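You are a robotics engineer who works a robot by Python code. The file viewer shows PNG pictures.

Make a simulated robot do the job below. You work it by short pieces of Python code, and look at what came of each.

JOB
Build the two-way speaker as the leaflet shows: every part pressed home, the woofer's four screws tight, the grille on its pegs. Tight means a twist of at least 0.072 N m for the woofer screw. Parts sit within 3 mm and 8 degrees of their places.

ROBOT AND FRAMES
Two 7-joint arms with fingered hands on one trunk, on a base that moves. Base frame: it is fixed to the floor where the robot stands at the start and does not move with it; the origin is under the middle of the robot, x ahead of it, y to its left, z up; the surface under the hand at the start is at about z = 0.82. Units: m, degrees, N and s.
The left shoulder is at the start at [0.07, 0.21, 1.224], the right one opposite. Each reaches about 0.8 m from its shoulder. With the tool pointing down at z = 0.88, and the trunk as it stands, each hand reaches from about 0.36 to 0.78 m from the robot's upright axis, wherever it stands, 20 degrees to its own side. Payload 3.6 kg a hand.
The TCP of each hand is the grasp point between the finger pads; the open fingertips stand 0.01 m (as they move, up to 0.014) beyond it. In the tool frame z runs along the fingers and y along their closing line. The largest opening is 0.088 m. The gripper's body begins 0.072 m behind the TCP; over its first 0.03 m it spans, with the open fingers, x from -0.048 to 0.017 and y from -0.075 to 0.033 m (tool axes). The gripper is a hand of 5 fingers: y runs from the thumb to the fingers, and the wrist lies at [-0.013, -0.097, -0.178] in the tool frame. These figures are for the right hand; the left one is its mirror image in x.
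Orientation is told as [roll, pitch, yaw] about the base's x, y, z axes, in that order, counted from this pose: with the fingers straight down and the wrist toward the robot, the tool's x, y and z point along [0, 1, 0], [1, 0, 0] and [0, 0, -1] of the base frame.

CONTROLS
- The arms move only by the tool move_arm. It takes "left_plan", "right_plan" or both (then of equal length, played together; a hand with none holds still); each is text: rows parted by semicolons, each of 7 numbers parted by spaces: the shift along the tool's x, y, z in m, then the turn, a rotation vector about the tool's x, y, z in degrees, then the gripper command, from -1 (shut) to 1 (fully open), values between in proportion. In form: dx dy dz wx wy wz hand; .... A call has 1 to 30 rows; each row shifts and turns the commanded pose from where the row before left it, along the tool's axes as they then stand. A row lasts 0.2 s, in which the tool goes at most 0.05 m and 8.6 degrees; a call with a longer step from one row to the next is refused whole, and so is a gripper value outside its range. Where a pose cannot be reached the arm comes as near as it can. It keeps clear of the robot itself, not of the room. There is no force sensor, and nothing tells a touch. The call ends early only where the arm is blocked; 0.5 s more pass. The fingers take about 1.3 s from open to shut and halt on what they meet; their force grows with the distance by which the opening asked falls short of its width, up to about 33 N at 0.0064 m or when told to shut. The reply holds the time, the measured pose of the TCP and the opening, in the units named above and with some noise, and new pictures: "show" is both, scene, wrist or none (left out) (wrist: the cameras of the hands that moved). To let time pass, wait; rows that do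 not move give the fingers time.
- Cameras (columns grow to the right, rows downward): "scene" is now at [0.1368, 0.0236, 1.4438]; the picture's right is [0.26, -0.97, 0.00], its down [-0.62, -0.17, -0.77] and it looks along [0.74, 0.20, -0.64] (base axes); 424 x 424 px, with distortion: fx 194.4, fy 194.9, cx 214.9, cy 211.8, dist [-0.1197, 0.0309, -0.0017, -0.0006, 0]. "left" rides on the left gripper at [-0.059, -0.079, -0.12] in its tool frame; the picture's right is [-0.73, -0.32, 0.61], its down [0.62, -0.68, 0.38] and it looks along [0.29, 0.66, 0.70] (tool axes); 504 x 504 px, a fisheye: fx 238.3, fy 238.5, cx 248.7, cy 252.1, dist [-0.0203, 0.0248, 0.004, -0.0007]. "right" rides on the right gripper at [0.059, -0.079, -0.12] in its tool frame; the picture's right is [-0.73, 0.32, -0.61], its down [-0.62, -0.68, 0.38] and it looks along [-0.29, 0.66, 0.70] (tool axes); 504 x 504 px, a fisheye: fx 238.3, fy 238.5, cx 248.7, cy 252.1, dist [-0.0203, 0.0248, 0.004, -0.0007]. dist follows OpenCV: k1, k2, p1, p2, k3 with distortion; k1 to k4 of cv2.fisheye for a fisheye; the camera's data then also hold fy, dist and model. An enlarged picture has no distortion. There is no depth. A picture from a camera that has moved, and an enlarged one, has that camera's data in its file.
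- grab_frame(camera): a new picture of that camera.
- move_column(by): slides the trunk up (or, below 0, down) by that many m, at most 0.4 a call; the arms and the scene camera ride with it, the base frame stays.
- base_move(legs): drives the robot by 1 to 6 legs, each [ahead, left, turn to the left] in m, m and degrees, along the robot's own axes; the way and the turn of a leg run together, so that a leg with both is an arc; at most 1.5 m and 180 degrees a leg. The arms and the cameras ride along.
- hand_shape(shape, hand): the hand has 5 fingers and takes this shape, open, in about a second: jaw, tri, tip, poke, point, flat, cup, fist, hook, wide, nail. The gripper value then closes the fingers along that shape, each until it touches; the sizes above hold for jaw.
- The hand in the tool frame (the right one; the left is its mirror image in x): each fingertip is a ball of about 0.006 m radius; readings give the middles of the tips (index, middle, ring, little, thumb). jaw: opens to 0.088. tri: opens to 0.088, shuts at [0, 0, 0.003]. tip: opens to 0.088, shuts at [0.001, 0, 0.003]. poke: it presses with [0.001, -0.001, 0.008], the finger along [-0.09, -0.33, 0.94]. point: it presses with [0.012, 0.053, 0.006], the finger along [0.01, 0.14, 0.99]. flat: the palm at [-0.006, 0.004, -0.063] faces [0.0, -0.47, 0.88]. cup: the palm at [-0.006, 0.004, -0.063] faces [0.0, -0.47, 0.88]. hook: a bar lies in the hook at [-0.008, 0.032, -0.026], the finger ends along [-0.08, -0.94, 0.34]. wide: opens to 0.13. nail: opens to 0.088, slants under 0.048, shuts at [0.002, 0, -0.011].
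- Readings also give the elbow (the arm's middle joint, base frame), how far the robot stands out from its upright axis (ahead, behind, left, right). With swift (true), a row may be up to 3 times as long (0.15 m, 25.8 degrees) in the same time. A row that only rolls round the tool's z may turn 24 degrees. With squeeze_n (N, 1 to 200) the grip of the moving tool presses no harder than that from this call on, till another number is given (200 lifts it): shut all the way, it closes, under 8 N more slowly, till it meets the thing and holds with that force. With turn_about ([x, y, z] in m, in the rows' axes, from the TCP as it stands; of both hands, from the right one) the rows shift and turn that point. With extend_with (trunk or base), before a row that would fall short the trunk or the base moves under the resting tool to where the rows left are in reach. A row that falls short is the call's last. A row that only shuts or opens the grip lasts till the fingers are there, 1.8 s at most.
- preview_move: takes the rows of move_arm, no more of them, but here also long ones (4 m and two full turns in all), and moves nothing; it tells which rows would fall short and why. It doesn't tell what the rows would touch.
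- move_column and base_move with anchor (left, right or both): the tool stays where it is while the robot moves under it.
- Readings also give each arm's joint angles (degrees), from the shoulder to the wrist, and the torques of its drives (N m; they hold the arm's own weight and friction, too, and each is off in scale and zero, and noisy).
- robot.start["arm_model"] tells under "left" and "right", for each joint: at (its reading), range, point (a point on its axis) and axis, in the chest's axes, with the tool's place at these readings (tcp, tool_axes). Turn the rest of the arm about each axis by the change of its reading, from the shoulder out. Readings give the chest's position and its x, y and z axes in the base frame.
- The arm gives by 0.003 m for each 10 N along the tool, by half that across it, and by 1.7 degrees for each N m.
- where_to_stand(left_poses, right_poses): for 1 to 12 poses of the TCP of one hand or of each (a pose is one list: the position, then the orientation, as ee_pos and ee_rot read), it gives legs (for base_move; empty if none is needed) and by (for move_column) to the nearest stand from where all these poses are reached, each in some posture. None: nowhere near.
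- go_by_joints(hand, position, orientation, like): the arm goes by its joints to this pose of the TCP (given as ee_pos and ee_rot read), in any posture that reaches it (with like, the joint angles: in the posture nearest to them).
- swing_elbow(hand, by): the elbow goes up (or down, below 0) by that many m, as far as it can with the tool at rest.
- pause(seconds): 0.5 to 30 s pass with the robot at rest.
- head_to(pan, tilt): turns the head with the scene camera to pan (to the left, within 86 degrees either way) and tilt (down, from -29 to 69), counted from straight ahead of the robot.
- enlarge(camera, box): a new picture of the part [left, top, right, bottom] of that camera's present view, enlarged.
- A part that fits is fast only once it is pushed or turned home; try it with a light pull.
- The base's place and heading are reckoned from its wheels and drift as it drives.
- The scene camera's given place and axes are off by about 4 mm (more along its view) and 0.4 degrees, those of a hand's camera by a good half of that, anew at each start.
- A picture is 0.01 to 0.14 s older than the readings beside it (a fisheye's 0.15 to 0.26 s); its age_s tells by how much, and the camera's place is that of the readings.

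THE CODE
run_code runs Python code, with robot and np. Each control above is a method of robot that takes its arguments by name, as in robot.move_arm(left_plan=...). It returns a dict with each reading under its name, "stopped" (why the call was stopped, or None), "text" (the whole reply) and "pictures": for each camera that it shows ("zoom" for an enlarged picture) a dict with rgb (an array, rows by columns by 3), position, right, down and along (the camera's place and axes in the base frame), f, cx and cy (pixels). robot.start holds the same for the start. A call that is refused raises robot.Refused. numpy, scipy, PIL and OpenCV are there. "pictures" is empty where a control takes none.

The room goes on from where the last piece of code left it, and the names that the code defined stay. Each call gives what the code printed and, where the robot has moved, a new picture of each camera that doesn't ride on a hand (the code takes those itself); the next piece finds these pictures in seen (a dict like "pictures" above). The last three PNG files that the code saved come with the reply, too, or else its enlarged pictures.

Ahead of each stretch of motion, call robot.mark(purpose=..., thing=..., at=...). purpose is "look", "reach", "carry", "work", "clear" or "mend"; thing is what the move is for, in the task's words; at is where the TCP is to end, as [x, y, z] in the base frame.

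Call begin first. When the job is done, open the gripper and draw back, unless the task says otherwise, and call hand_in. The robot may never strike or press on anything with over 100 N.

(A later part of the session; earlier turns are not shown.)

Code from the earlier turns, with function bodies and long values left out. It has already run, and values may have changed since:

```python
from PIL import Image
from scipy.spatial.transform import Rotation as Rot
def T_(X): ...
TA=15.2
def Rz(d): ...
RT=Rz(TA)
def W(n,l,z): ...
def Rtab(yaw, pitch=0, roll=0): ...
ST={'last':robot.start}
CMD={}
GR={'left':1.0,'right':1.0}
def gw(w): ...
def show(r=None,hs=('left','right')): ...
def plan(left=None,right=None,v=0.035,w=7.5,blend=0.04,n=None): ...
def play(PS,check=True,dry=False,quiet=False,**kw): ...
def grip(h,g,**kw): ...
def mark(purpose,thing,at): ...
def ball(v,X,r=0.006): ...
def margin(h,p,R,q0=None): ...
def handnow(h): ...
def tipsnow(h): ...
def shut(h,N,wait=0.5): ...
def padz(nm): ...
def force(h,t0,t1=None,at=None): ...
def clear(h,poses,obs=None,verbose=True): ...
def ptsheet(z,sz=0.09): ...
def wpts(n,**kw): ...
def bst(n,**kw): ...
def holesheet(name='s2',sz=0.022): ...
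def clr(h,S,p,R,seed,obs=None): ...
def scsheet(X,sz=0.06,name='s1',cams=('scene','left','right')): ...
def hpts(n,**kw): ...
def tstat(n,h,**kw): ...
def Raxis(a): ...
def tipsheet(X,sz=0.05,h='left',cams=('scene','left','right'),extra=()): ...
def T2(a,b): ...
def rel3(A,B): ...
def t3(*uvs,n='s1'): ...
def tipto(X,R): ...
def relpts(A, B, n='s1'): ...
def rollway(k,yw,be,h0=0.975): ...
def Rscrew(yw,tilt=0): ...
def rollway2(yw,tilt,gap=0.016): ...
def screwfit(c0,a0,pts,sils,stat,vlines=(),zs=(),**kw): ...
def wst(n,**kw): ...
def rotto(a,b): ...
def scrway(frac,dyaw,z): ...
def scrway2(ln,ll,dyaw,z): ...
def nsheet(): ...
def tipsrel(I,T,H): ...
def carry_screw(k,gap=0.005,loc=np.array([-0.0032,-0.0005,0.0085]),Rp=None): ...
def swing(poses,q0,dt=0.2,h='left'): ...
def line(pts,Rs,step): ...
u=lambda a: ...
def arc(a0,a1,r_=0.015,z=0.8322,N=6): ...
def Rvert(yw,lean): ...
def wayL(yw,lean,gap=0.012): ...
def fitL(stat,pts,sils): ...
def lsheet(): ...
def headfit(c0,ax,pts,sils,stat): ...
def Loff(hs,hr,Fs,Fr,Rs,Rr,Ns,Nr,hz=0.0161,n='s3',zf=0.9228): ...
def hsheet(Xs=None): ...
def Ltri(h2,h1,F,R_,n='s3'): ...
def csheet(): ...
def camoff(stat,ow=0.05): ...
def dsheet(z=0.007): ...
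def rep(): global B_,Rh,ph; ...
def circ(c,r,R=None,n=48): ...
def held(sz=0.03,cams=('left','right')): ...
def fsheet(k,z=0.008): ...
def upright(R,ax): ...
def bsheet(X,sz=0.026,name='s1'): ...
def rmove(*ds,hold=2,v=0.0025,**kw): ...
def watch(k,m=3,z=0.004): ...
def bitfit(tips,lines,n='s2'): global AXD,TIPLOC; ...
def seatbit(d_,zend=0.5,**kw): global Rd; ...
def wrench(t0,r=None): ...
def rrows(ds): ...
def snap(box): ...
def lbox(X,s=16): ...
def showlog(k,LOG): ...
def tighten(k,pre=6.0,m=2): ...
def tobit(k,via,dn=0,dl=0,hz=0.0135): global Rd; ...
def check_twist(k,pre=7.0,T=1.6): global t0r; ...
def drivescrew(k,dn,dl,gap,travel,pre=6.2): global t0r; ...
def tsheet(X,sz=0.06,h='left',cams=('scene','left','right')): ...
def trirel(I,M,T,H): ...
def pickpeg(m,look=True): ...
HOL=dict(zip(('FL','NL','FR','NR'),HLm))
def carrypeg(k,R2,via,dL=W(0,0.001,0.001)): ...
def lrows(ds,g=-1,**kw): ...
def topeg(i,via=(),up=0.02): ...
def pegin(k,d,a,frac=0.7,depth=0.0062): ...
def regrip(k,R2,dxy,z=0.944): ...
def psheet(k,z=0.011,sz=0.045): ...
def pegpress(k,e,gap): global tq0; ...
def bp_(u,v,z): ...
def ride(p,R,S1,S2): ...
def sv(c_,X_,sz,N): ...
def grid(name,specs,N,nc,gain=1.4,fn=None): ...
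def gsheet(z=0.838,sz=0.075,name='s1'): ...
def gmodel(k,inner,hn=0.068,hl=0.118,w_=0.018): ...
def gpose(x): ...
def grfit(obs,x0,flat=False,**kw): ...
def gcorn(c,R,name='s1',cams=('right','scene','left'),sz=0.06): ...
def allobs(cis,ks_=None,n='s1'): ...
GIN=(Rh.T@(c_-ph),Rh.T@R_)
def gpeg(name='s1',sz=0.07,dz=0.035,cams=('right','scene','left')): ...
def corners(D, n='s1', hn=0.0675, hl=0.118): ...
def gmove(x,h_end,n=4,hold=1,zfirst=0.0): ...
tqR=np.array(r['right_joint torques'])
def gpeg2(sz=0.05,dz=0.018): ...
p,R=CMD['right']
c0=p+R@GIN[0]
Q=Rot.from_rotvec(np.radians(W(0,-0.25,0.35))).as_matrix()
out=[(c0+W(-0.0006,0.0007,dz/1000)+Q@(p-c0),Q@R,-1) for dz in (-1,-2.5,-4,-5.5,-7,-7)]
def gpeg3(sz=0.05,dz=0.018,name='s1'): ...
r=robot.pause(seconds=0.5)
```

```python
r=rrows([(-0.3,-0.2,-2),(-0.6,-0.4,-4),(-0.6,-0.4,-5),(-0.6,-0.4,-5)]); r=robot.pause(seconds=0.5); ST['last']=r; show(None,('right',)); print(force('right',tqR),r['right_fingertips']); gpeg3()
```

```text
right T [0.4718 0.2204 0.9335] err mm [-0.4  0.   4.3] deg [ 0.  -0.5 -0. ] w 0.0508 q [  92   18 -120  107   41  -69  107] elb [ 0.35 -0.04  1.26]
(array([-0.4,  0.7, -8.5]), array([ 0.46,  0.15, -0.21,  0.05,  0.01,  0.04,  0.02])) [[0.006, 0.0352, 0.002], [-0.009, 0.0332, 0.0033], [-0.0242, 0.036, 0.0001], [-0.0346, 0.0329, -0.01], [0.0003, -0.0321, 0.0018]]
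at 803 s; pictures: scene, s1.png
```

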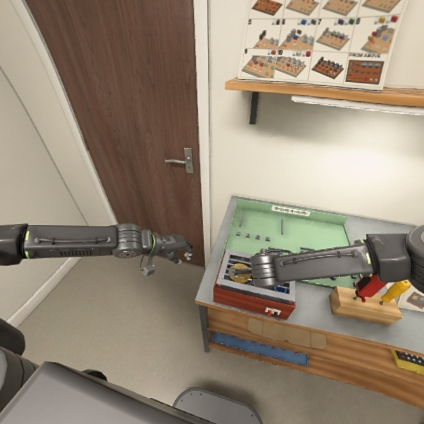

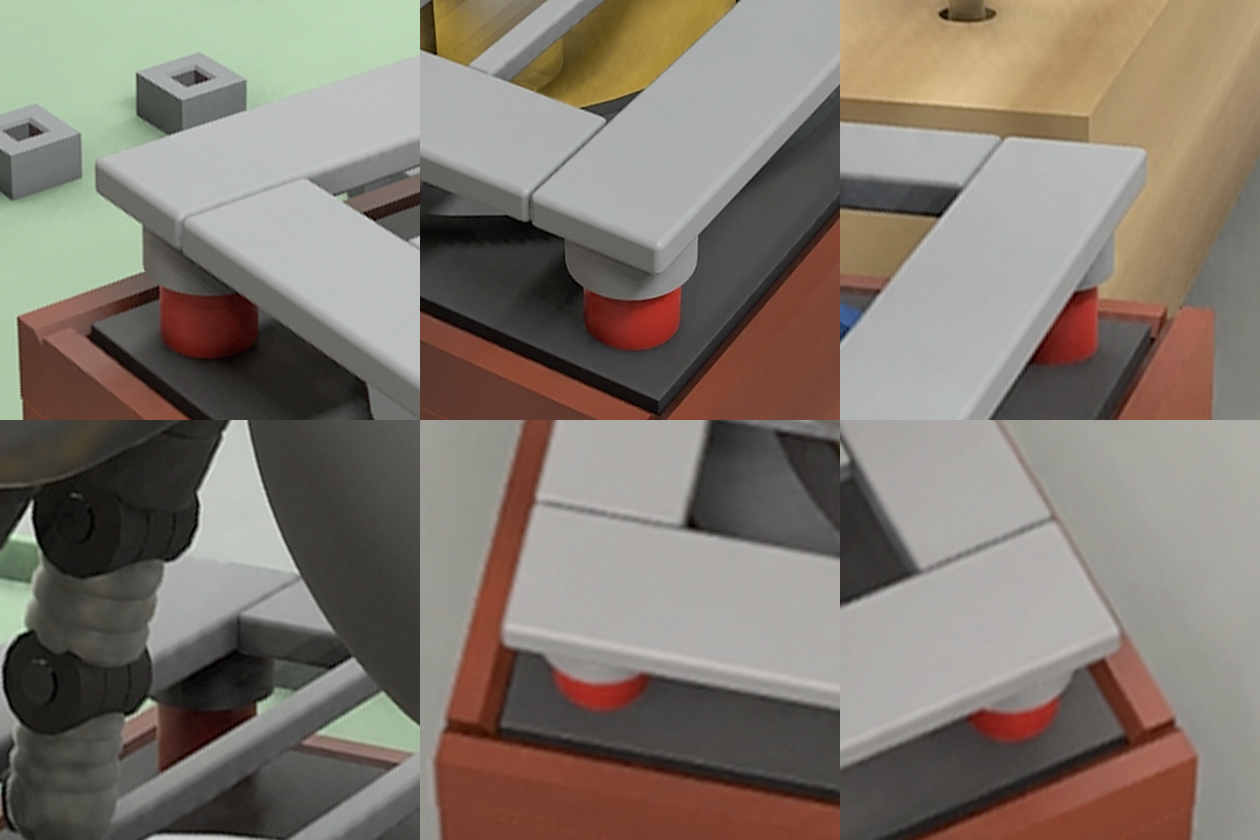

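```python
r=rrows([(0,0,2.5),(0,0,5),(0,0,6.5),(0,0,6.5)]); r=robot.pause(seconds=0.5); ST['last']=r; show(None,('right',)); print(force('right',tqR),r['right_fingertips']); gpeg3()
```

```text
right T [0.4738 0.2211 0.9376] err mm [1.6 0.7 1.9] deg [ 0.1 -0.2 -0. ] w 0.052 q [  93   18 -121  108   42  -69  108] elb [ 0.35 -0.04  1.26]
(array([-1.9, -0.9,  0.6]), array([ 0.2 ,  0.59, -0.23,  0.31, -0.05,  0.04,  0.04])) [[0.0051, 0.0349, 0.003], [-0.0092, 0.033, 0.0035], [-0.0227, 0.0356, -0.0005], [-0.0346, 0.0326, -0.0099], [0.0003, -0.0321, 0.0018]]
at 804 s; pictures: scene, s1.png
```

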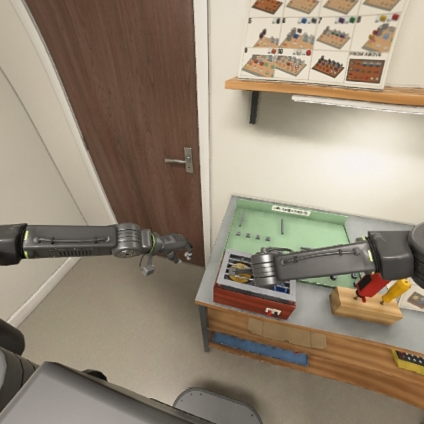

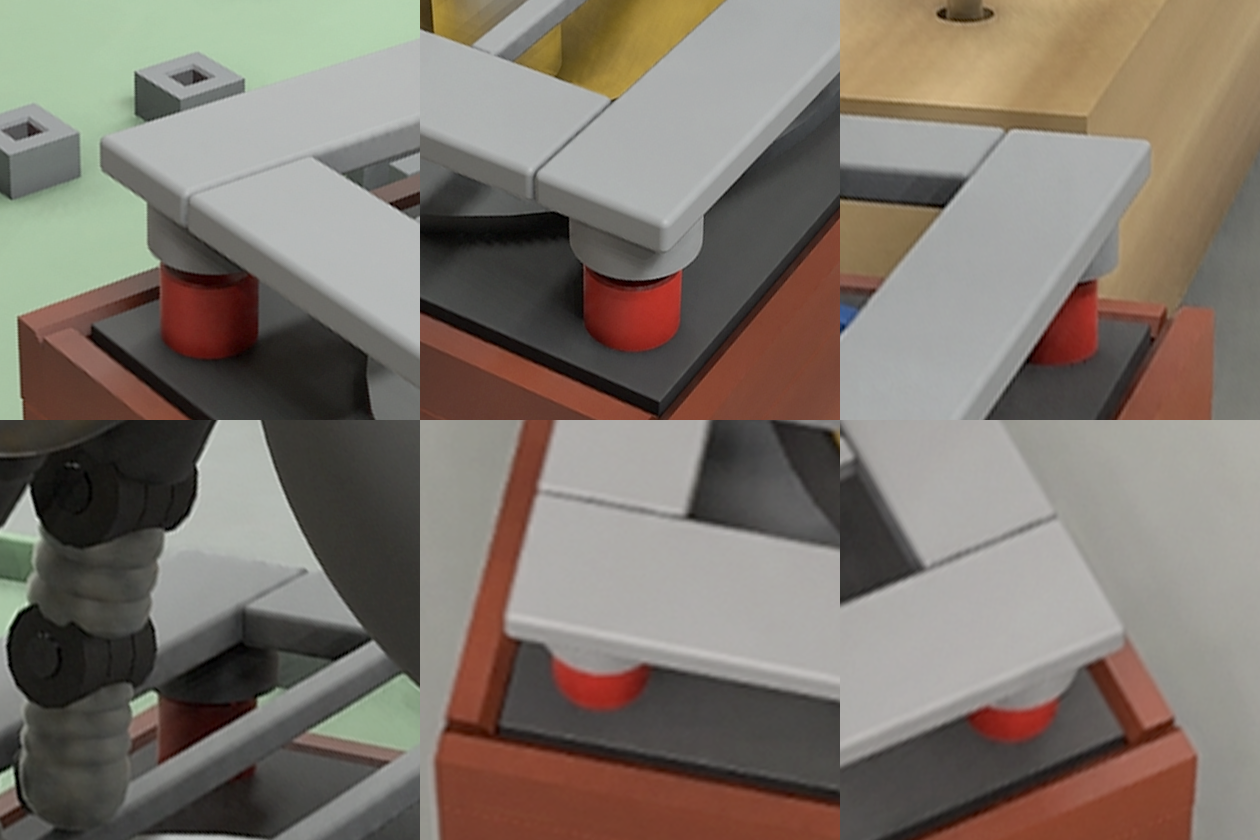

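```python
Rl=Rtab(-88); PL=W(0.4755,0.3275+0.001,0.953)
print(margin('left',PL,Rl))
p,R=CMD['right']
PS=plan(left=[(PL+W(-0.005,0.025,0.015),Rtab(-80,2),-1),(PL,Rl,-1)],right=[(p+W(-0.0004,0,-0.0035),R,-1)],v=0.03,w=7.5,blend=0.02)
for h in PS: PS[h]+=[PS[h][-1]]
play(PS,dry=True)
mark('work','grille',PL-[0,0,0.006])
r=play(PS); r=robot.pause(seconds=0.5); ST['last']=r; tq0=np.array(r['left_joint torques']); print(force('right',tqR),r['left_fingertips'])
X_=W(0.4755,0.327,0.945); tp=tipsnow('left')[[0,1,4]]
grid('s1',[('left',X_,0.06),('right',X_,0.06),('scene',X_,0.06),('left',HOL['NL']+[0,0,0.014],0.05),('scene',HOL['NL']+[0,0,0.014],0.05),('scene',HOL['NR']+[0,0,0.014],0.05)],420,3,gain=1.3,fn=lambda v_:[ball(v_,X__) for X__ in tp])
```

```text
(array([ 69.,  41., -83.,  91., 101., -55., -48.]), np.float64(0.0), array([0.28, 0.63, 1.17]))
10 rows every row is in reach
left fingertips at the last pose, as now bent (base frame): [[0.368, 0.424, 0.95], [0.383, 0.429, 0.95], [0.39, 0.452, 1.0], [0.399, 0.456, 1.005], [0.367, 0.454, 0.95]]
right fingertips at the last pose, as now bent (base frame): [[0.43, 0.351, 0.93], [0.432, 0.336, 0.93], [0.439, 0.324, 0.934], [0.438, 0.312, 0.944], [0.367, 0.328, 0.93]]
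left T [0.4745 0.3277 0.9534] err mm [-1.  -0.8  0.4] deg [-0.1 -0.1  0.4] w 0.0 q [  87   40 -110   93  116  -40  -52] elb [0.3  0.63 1.24]
right T [0.4729 0.2198 0.934 ] err mm [ 1.  -0.6  1.8] deg [-0.1 -0.4  0.1] w 0.0515 q [  92   18 -122  108   41  -69  108] elb [ 0.35 -0.04  1.26]
(array([-2.1, -1.6, -4.2]), array([ 0.12,  0.78, -0.16,  0.3 , -0.03,  0.03,  0.09])) [[-0.006, -0.0024, 0.0021], [0.0084, -0.0099, -0.0045], [0.0215, -0.0045, -0.0539], [0.0295, -0.0057, -0.0595], [0.0006, 0.0139, -0.0058]]
at 808 s; pictures: scene, s1.png
```

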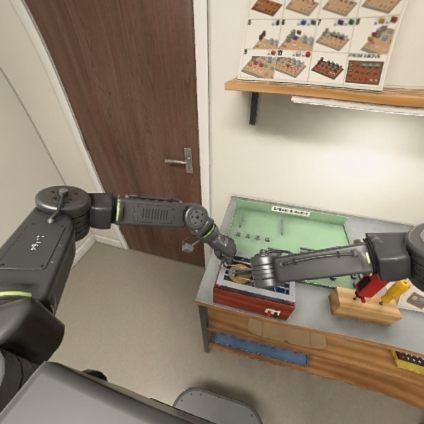

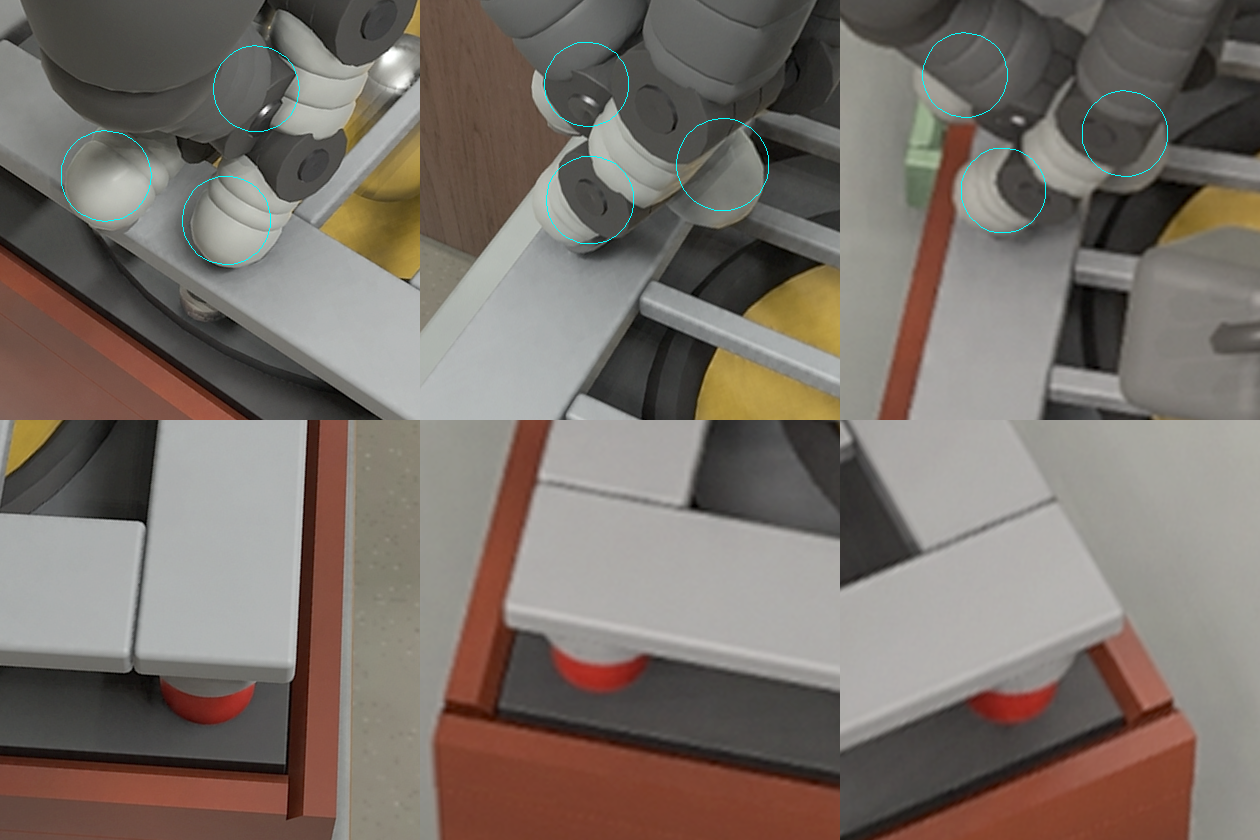

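```python
g_=gw(0.0015)
grip('left',g_,quiet=True); r=robot.pause(seconds=0.5); ST['last']=r; print(r['left_fingertips']); tq0=np.array(r['left_joint torques'])
tp=tipsnow('left')[[0,1,4]]
grid('s1',[('left',X_,0.06),('right',X_,0.06),('scene',X_,0.06)],420,3,gain=1.3,fn=lambda v_:[ball(v_,X__) for X__ in tp])
```

```text
[[-0.006, -0.0024, 0.0021], [0.0084, -0.0099, -0.0045], [0.0204, -0.0033, -0.0548], [0.0305, -0.0041, -0.0593], [0.0, 0.0153, -0.0059]]
at 813 s; pictures: scene, s1.png
```

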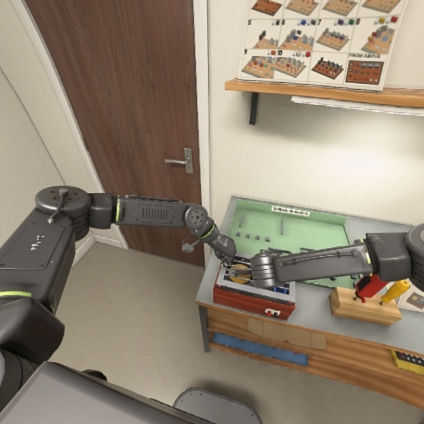

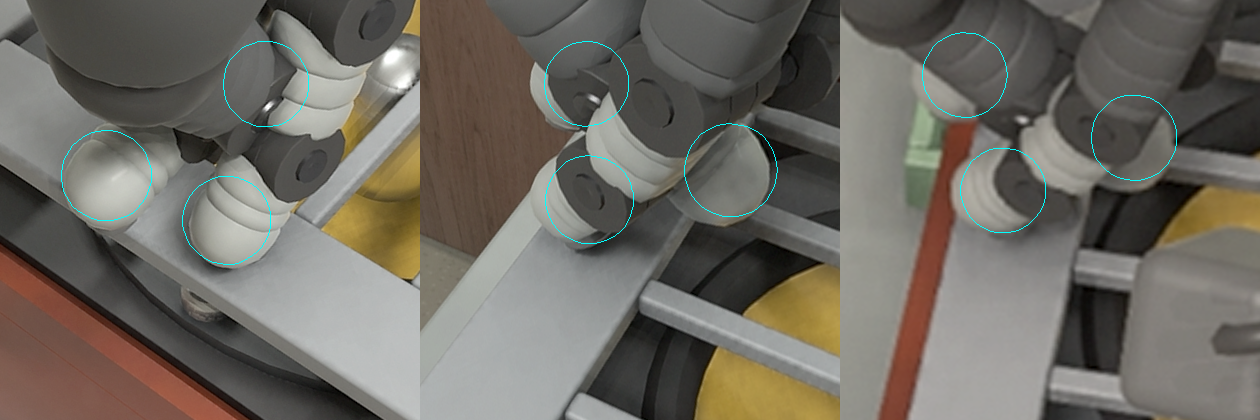

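```python
p,R=CMD['left']
r=play({'left':[(p+W(0,-0.001,0.002),R,gw(0.013)),(p+W(0,-0.001,0.002),R,gw(0.0131)),(p+W(0,-0.001,0.002),R,gw(0.0131)),(p+W(0,-0.001,0.002),R,gw(0.005))]},quiet=True,check=False)
r=robot.pause(seconds=0.5); ST['last']=r; print(r['left_fingertips'],r['right_width']); tq0=np.array(r['left_joint torques'])
tp=tipsnow('left')[[0,1,4]]; print((tp@RT).round(4))
grid('s1',[('left',X_,0.06),('right',X_,0.06),('scene',X_,0.06)],420,3,gain=1.3,fn=lambda v_:[ball(v_,X__) for X__ in tp])
```

```text
[[-0.0068, 0.0006, 0.0013], [0.008, -0.0044, -0.0029], [0.0209, -0.0059, -0.0458], [0.0317, -0.0073, -0.0519], [-0.0001, 0.0104, -0.0055]] 0.0525
[[0.4703 0.3266 0.953 ]
 [0.4849 0.3322 0.9573]
 [0.4773 0.3171 0.9598]]
at 815 s; pictures: scene, s1.png
```

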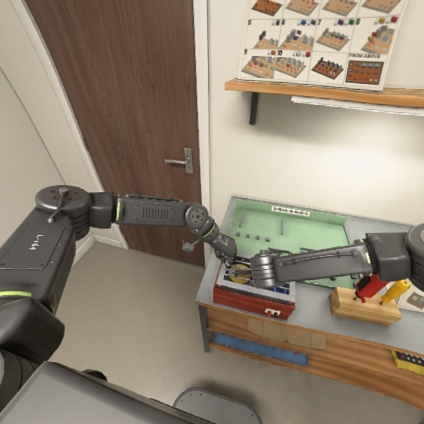

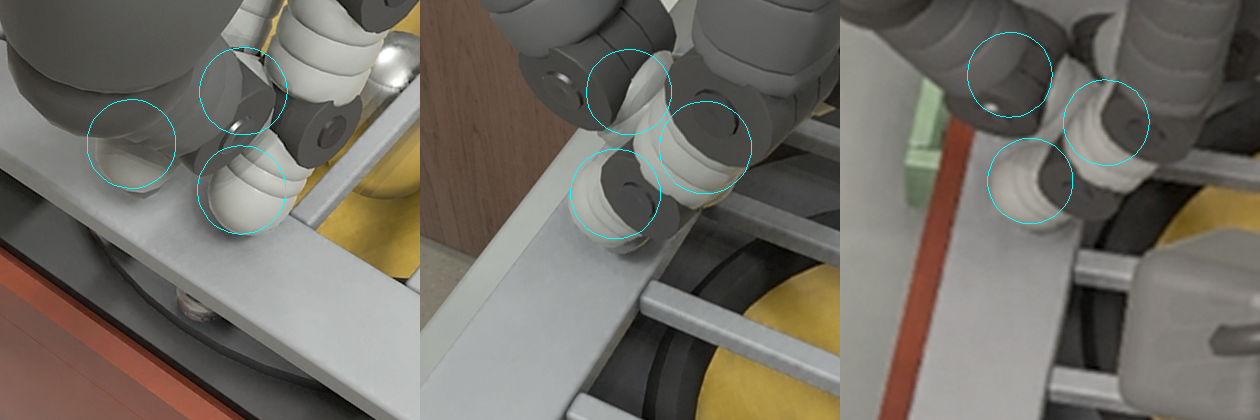

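```python
mark('mend','grille',CMD['left'][0])
grip('left',gw(0.035),quiet=True); r=robot.pause(seconds=0.5); ST['last']=r; print(r['left_fingertips'],r['left_width'],r['right_width'])
```

```text
[[-0.0084, 0.0231, 0.0032], [0.0079, 0.024, 0.0031], [0.0209, -0.0059, -0.0458], [0.0317, -0.0073, -0.0519], [-0.0005, -0.024, 0.0034]] 0.0337 0.0523
at 817 s; pictures: scene
```

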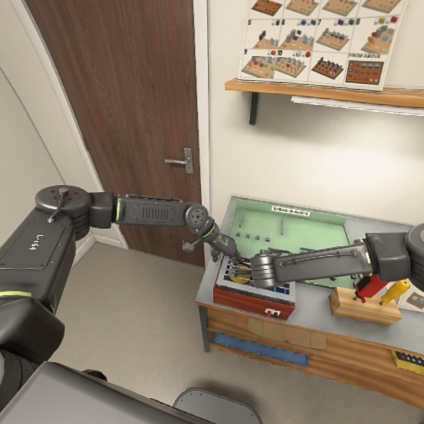

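```python
mark('work','grille',CMD['left'][0]-[0,0,0.007])
grip('left',gw(0.004),quiet=True); r=robot.pause(seconds=0.5); ST['last']=r; print(r['left_fingertips']); tq0=np.array(r['left_joint torques'])
tp=tipsnow('left')[[0,1,4]]; print((tp@RT).round(4))
grid('s1',[('left',X_,0.06),('right',X_,0.06),('scene',X_,0.06)],420,3,gain=1.3,fn=lambda v_:[ball(v_,X__) for X__ in tp])
```

```text
[[-0.0076, 0.0075, 0.004], [0.0079, 0.0082, 0.0031], [0.0209, -0.0059, -0.0476], [0.0317, -0.0073, -0.0519], [0.0004, -0.0082, 0.0016]]
[[0.4696 0.3196 0.9504]
 [0.4852 0.3195 0.9514]
 [0.477  0.3356 0.9529]]
at 819 s; pictures: scene, s1.png
```

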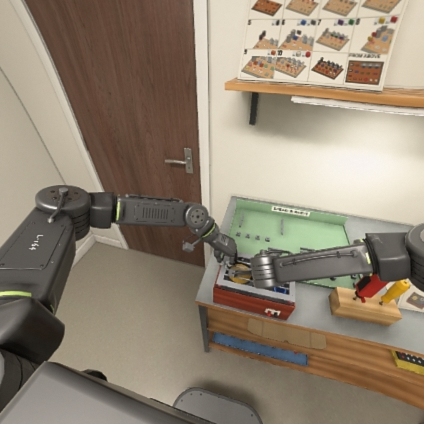

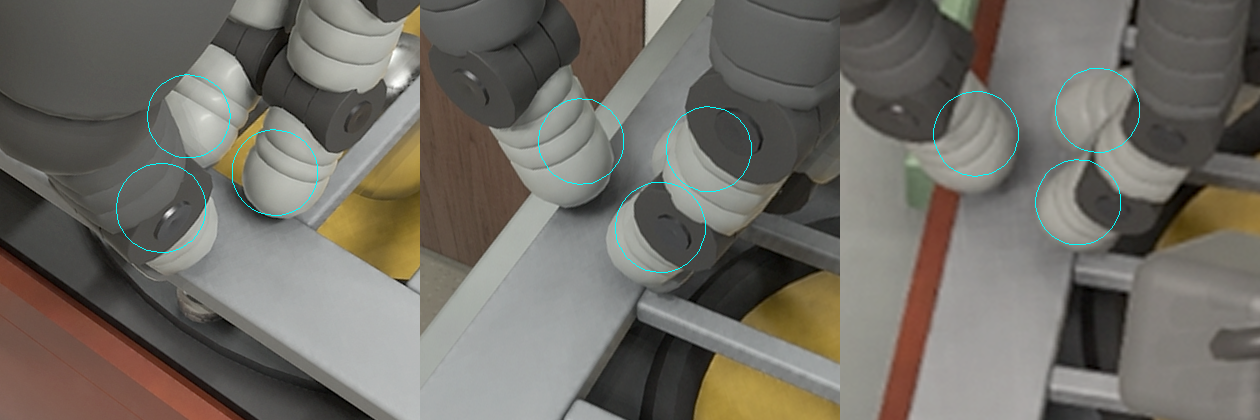

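```python
pl,Rl_=CMD['left']; pr,Rr_=CMD['right']; g_=GR['left']
dl=[(-1.2,-1.5),(-2.0,-4),(-2.0,-7),(-2.0,-10),(-2.0,-12.5),(-2.0,-14.5),(-2.0,-14.5)]; dr=[0,-0.5,-1,-1.5,-2,-2,-2]
r=play({'left':[(pl+W(0,a_/1000,b_/1000),Rl_,g_) for a_,b_ in dl],'right':[(pr+[0,0,b_/1000],Rr_,-1) for b_ in dr]},squeeze_n=20)
r=robot.pause(seconds=0.5); ST['last']=r; print(force('left',tq0),force('right',tqR),r['left_fingertips'])
def gview(name='s1'):
    grid(name,[('left',W(0.4755,0.327,0.945),0.06),('right',W(0.4755,0.327,0.945),0.06),('right',HOL['FL']+[0,0,0.014],0.05),('left',HOL['NL']+[0,0,0.014],0.05),('scene',HOL['NL']+[0,0,0.014],0.05),('scene',HOL['NR']+[0,0,0.014],0.05)],420,3,gain=1.3)
gview()
```

```text
left T [0.4737 0.3238 0.9517] err mm [-1.8 -1.7 11.2] deg [-0.4 -0.4  0.4] w 0.0037 q [  86   39 -109   92  116  -40  -52] elb [0.3  0.62 1.24]
right T [0.4718 0.2193 0.9347] err mm [-0.  -1.1  4.5] deg [-0.4 -0.8  0.3] w 0.0496 q [  92   18 -122  107   41  -69  108] elb [ 0.35 -0.04  1.26]
(array([  2.5,  -5.4, -28.8]), array([-0.54,  0.29,  0.34,  0.14,  0.  , -0.02, -0.08])) (array([-4.7, -0.7, -4.8]), array([ 0.67,  0.  , -0.18, -0.15,  0.13, -0.01,  0.19])) [[-0.0074, 0.0055, 0.0021], [0.0073, 0.0073, 0.002], [0.0209, -0.0059, -0.0476], [0.0317, -0.0073, -0.0519], [0.0009, -0.0112, 0.0032]]
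at 822 s; pictures: scene, s1.png
```

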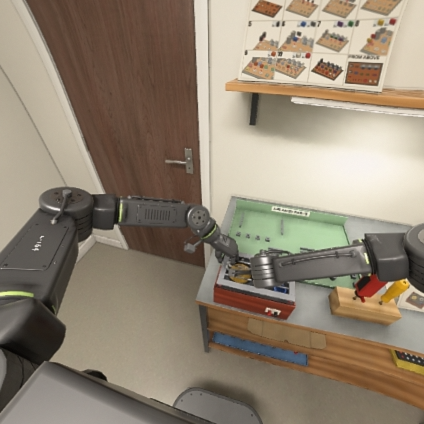

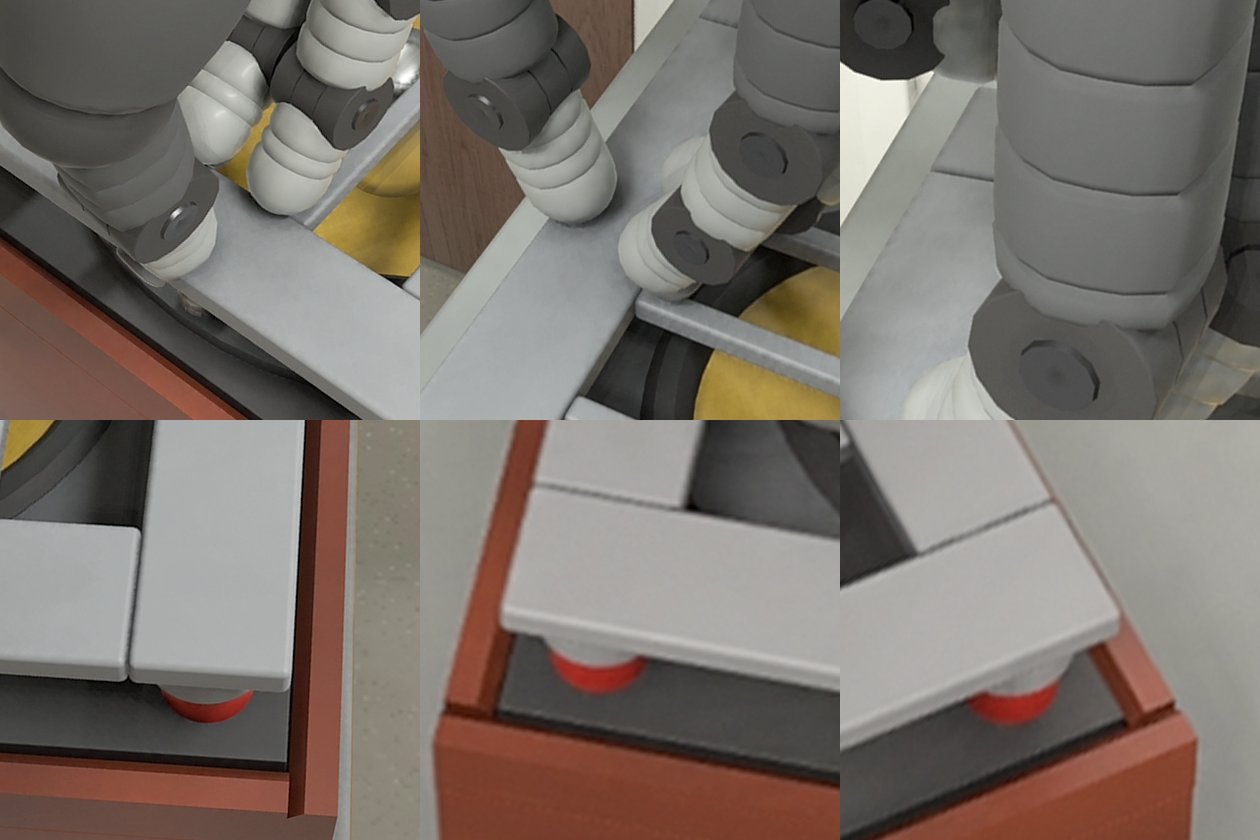

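```python
pl,Rl_=CMD['left']; pr,Rr_=CMD['right']; print(T_(pr))
dl=[5,11,17,20,20,20,20]; dr=[0,0.5,1.5,3.5,5.5,6.5,6.5]
r=play({'left':[(pl+[0,0,b_/1000],Rl_,g_) for b_ in dl],'right':[(pr+[0,0,b_/1000],Rr_,-1) for b_ in dr]})
r=robot.pause(seconds=0.5); ST['last']=r; print(force('left',tq0),force('right',tqR),r['right_fingertips']); gview()
```

```text
[0.4718 0.2204 0.9302]
left T [0.4746 0.3248 0.9613] err mm [-0.9 -0.7  0.8] deg [ 0.  -0.2  0.4] w 0.0055 q [  87   40 -108   94  116  -41  -50] elb [0.3  0.63 1.25]
right T [0.4725 0.2206 0.9378] err mm [0.6 0.3 1.1] deg [-0.1 -0.1 -0. ] w 0.0494 q [  92   18 -121  108   42  -69  108] elb [ 0.35 -0.04  1.27]
(array([ 0.2, -0. , -0.9]), array([-0.17,  0.13,  0.08,  0.03,  0.01, -0.  , -0.03])) (array([-0.7,  0.1,  1. ]), array([-0.07,  0.02, -0.19,  0.3 , -0.07, -0.03,  0.04])) [[0.0051, 0.0349, 0.003], [-0.0091, 0.0315, 0.0037], [-0.0223, 0.0361, 0.0001], [-0.0346, 0.0307, -0.01], [-0.0002, -0.0305, 0.002]]
at 824 s; pictures: scene, s1.png
```

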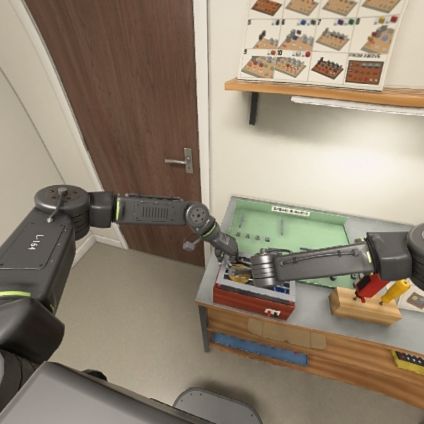

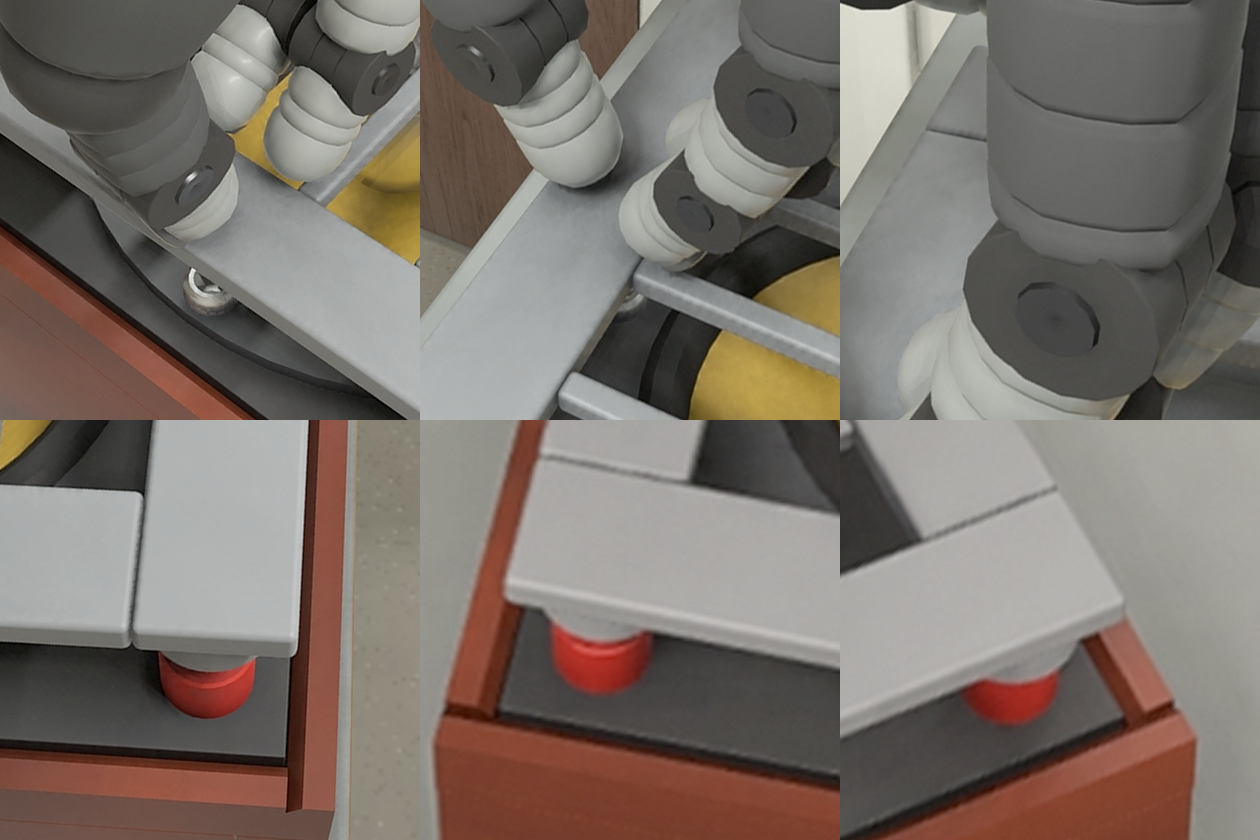

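```python
mark('work','grille',W(0.4745,0.1115,0.95))
r=rrows([(0,0,-2),(0,0,-4),(0,0,-5),(0,0,-5)])
p,R=CMD['right']
r=play({'right':[(p+W(0.0004,0,0.0005),R,gw(0.070))]*3+[(p+W(0.0012,0,0.001),R,gw(0.070))]},squeeze_n=200,quiet=True,check=False)
r=robot.pause(seconds=0.5); ST['last']=r; print(r['right_fingertips']); gsheet(z=0.94,sz=0.06); gview('s2')
```

```text
[[0.0048, 0.0413, 0.0026], [-0.0093, 0.0395, 0.0044], [-0.0224, 0.0421, -0.0004], [-0.0364, 0.0423, -0.0135], [0.0001, -0.0379, 0.0027]]
at 828 s; pictures: scene, s1.png, s2.png
```

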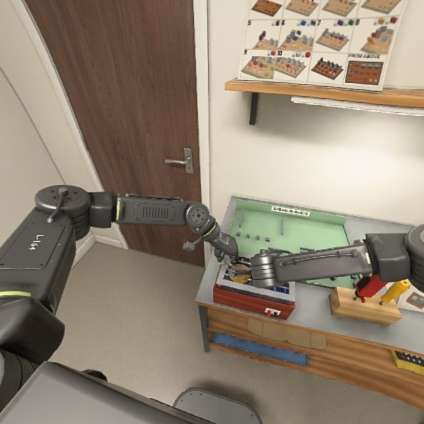

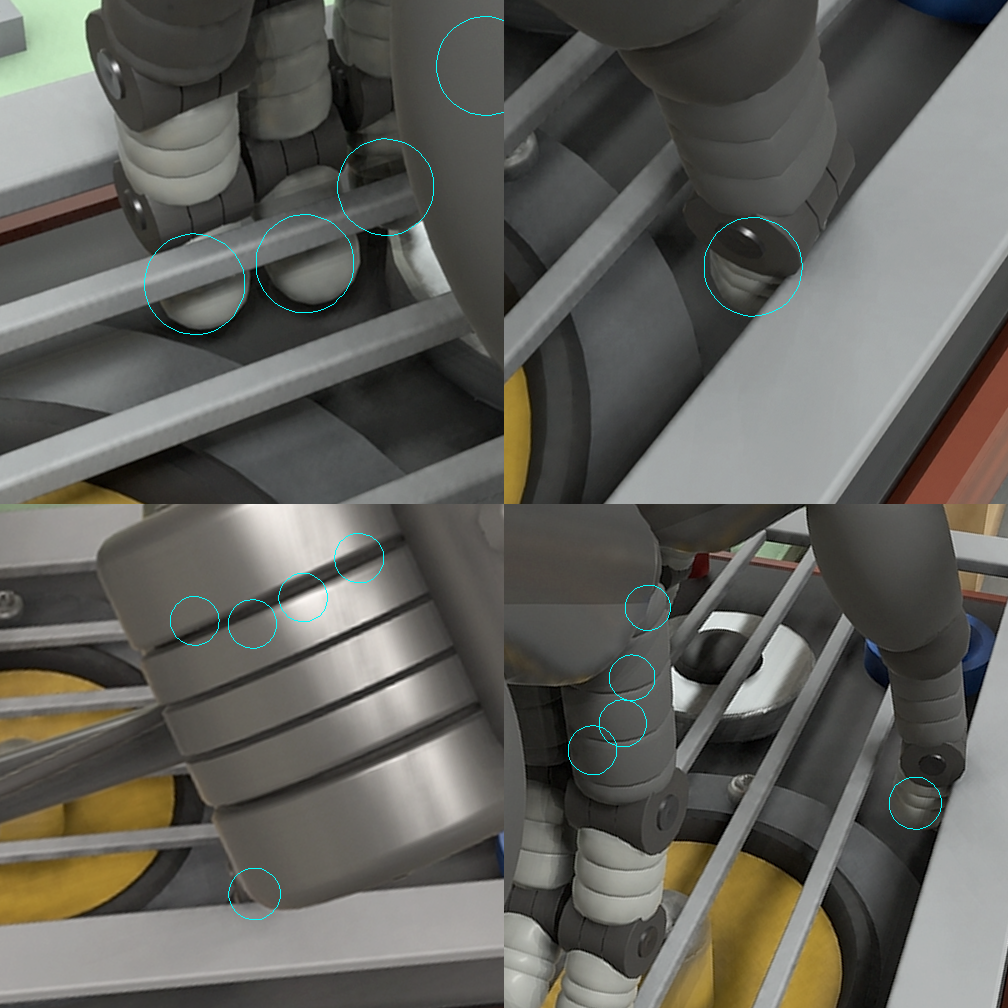

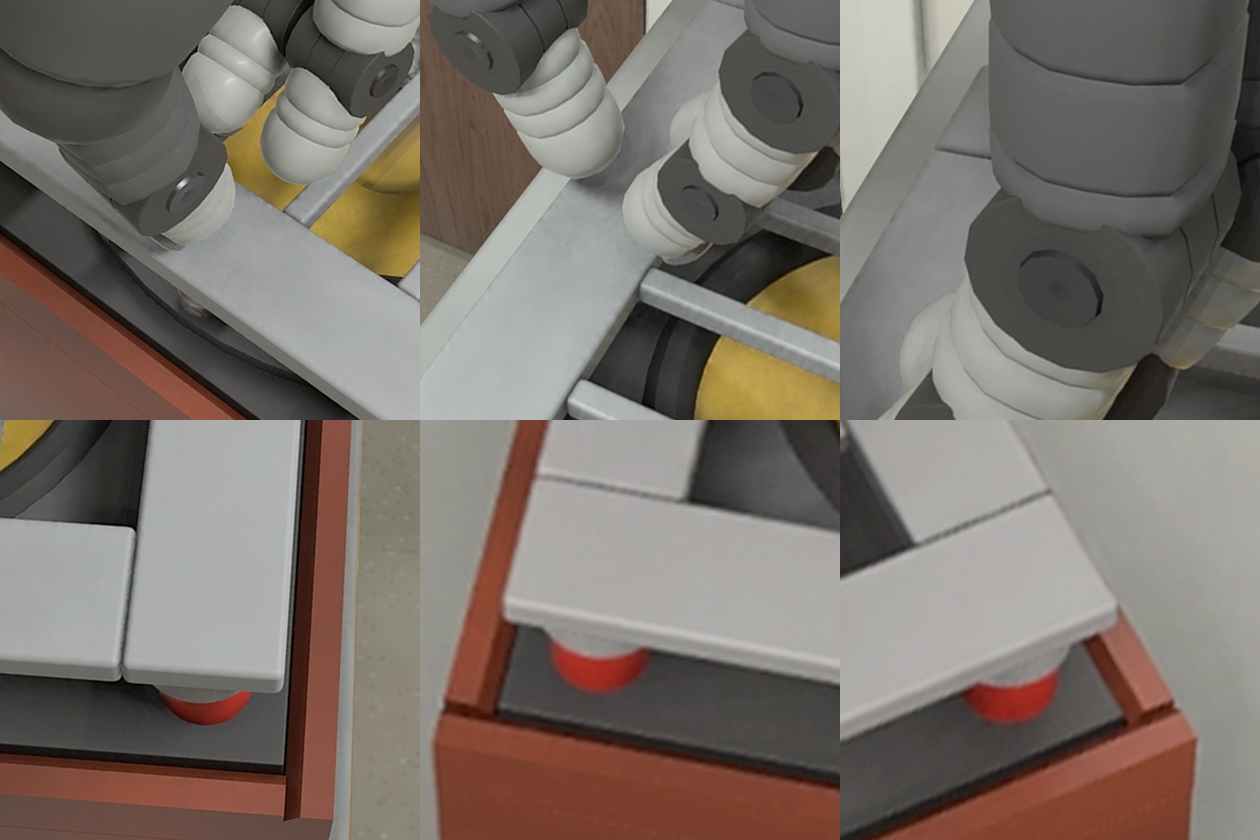

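```python
p,R=CMD['right']; Rr_=Rtab(-0.4); PR=W(0.4745,0.1135,0.954)
way=[(p+[0,0,0.001],R,gw(0.0665))]*2+[(p+[0,0,z_],R,gw(0.0665)) for z_ in (0.005,0.012,0.020,0.026)]
r=play({'right':way},quiet=True,check=False)
PS=plan(right=[(PR+W(0,0.03,0.006),Rr_,gw(0.012)),(PR,Rr_,gw(0.004))],v=0.022,blend=0.02); PS['right']+=[PS['right'][-1]]
r=play(PS); r=robot.pause(seconds=0.5); ST['last']=r; print(r['right_fingertips']); tqR=np.array(r['right_joint torques']); tq0=np.array(r['left_joint torques'])
tp=tipsnow('right'); X2=W(0.475,0.11,0.945); print((tp@RT).round(4))
grid('s1',[('right',X2,0.07),('left',X2,0.07),('scene',X2,0.07),('left',HOL['NL']+[0,0,0.014],0.05),('scene',HOL['NL']+[0,0,0.014],0.05),('scene',HOL['NR']+[0,0,0.014],0.05)],420,3,gain=1.3,fn=lambda v_:[ball(v_,X__) for X__ in tp])
```

```text
right T [0.4748 0.1136 0.9548] err mm [0.3 0.1 0.8] deg [-0.1 -0.4  0.2] w 0.0437 q [  97   39 -125  118   37  -62  102] elb [ 0.3  -0.14  1.28]
[[0.0061, 0.0326, 0.0032], [-0.01, 0.0307, 0.0035], [-0.0219, 0.036, -0.0002], [-0.0353, 0.033, -0.0101], [-0.0017, -0.0311, 0.0018]]
[[0.5067 0.1206 0.9498]
 [0.5048 0.1045 0.9495]
 [0.5101 0.0926 0.9533]
 [0.507  0.0793 0.9632]
 [0.443  0.113  0.9511]]
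at 833 s; pictures: scene, s1.png
```

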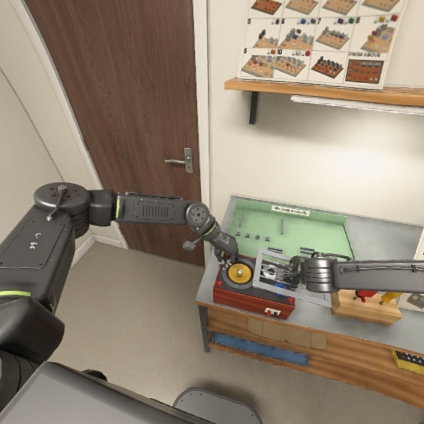

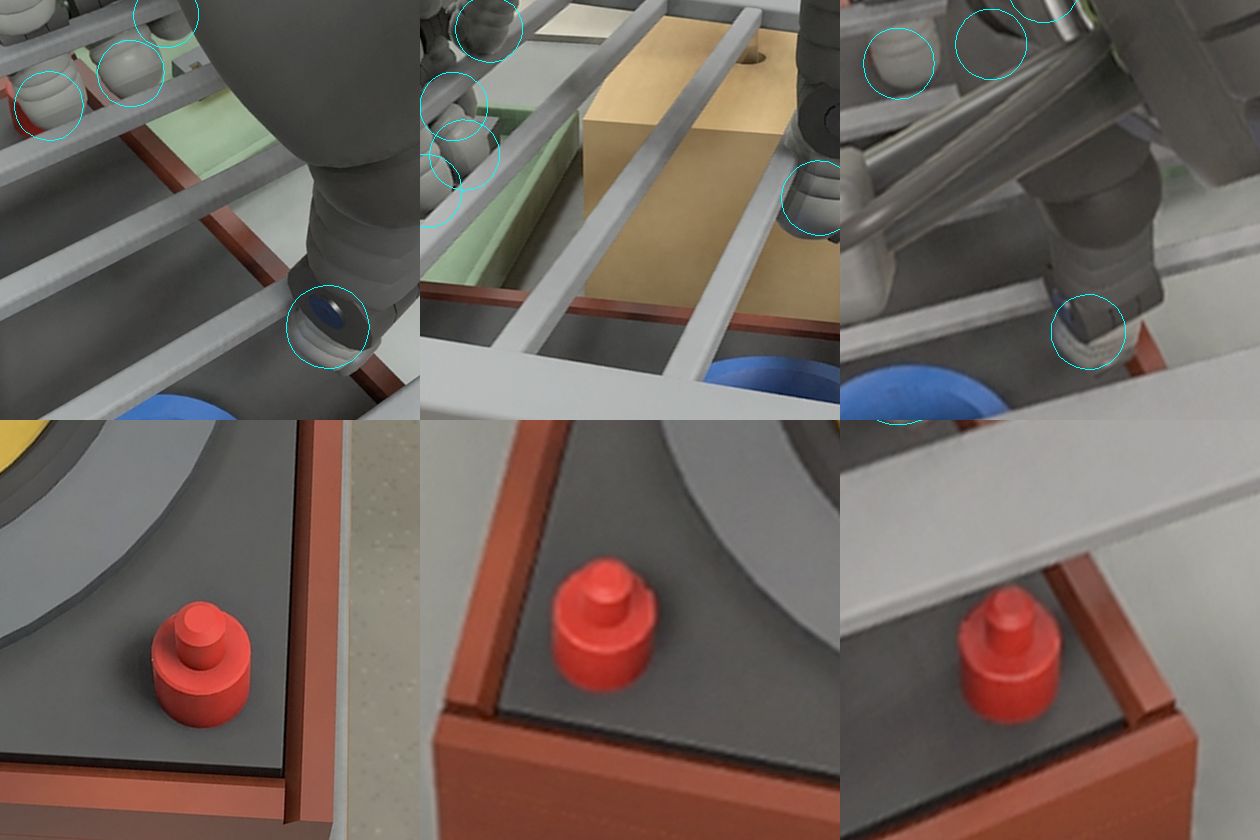

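```python
mark('mend','grille',W(0.474,0.2215,0.94))
shut('right',15); print(ST['last']['right_fingertips'])
ph,Rh=handnow('right'); gcorn(ph+Rh@GIN[0]+[0,0,0.004],Rz(TA-0.4))
Image.fromarray(robot.grab_frame(camera='left')['pictures']['left']['rgb']).resize((1008,1008)).save('s2.png')
grid('s3',[(c__,HOL[k]+[0,0,0.009],0.04) for c__ in ('scene','left','right') for k in ('NL','FL','NR','FR')],252,4)
```

```text
width 0.0515 [[0.005, 0.0341, 0.0026], [-0.0088, 0.032, 0.0039], [-0.0001, -0.0324, 0.0016]]
[[0.005, 0.0341, 0.0026], [-0.0088, 0.032, 0.0039], [-0.0234, 0.0365, -0.0002], [-0.0347, 0.0352, -0.0096], [-0.0001, -0.0324, 0.0016]]
at 834 s; pictures: scene, s1.png, s2.png, s3.png
```

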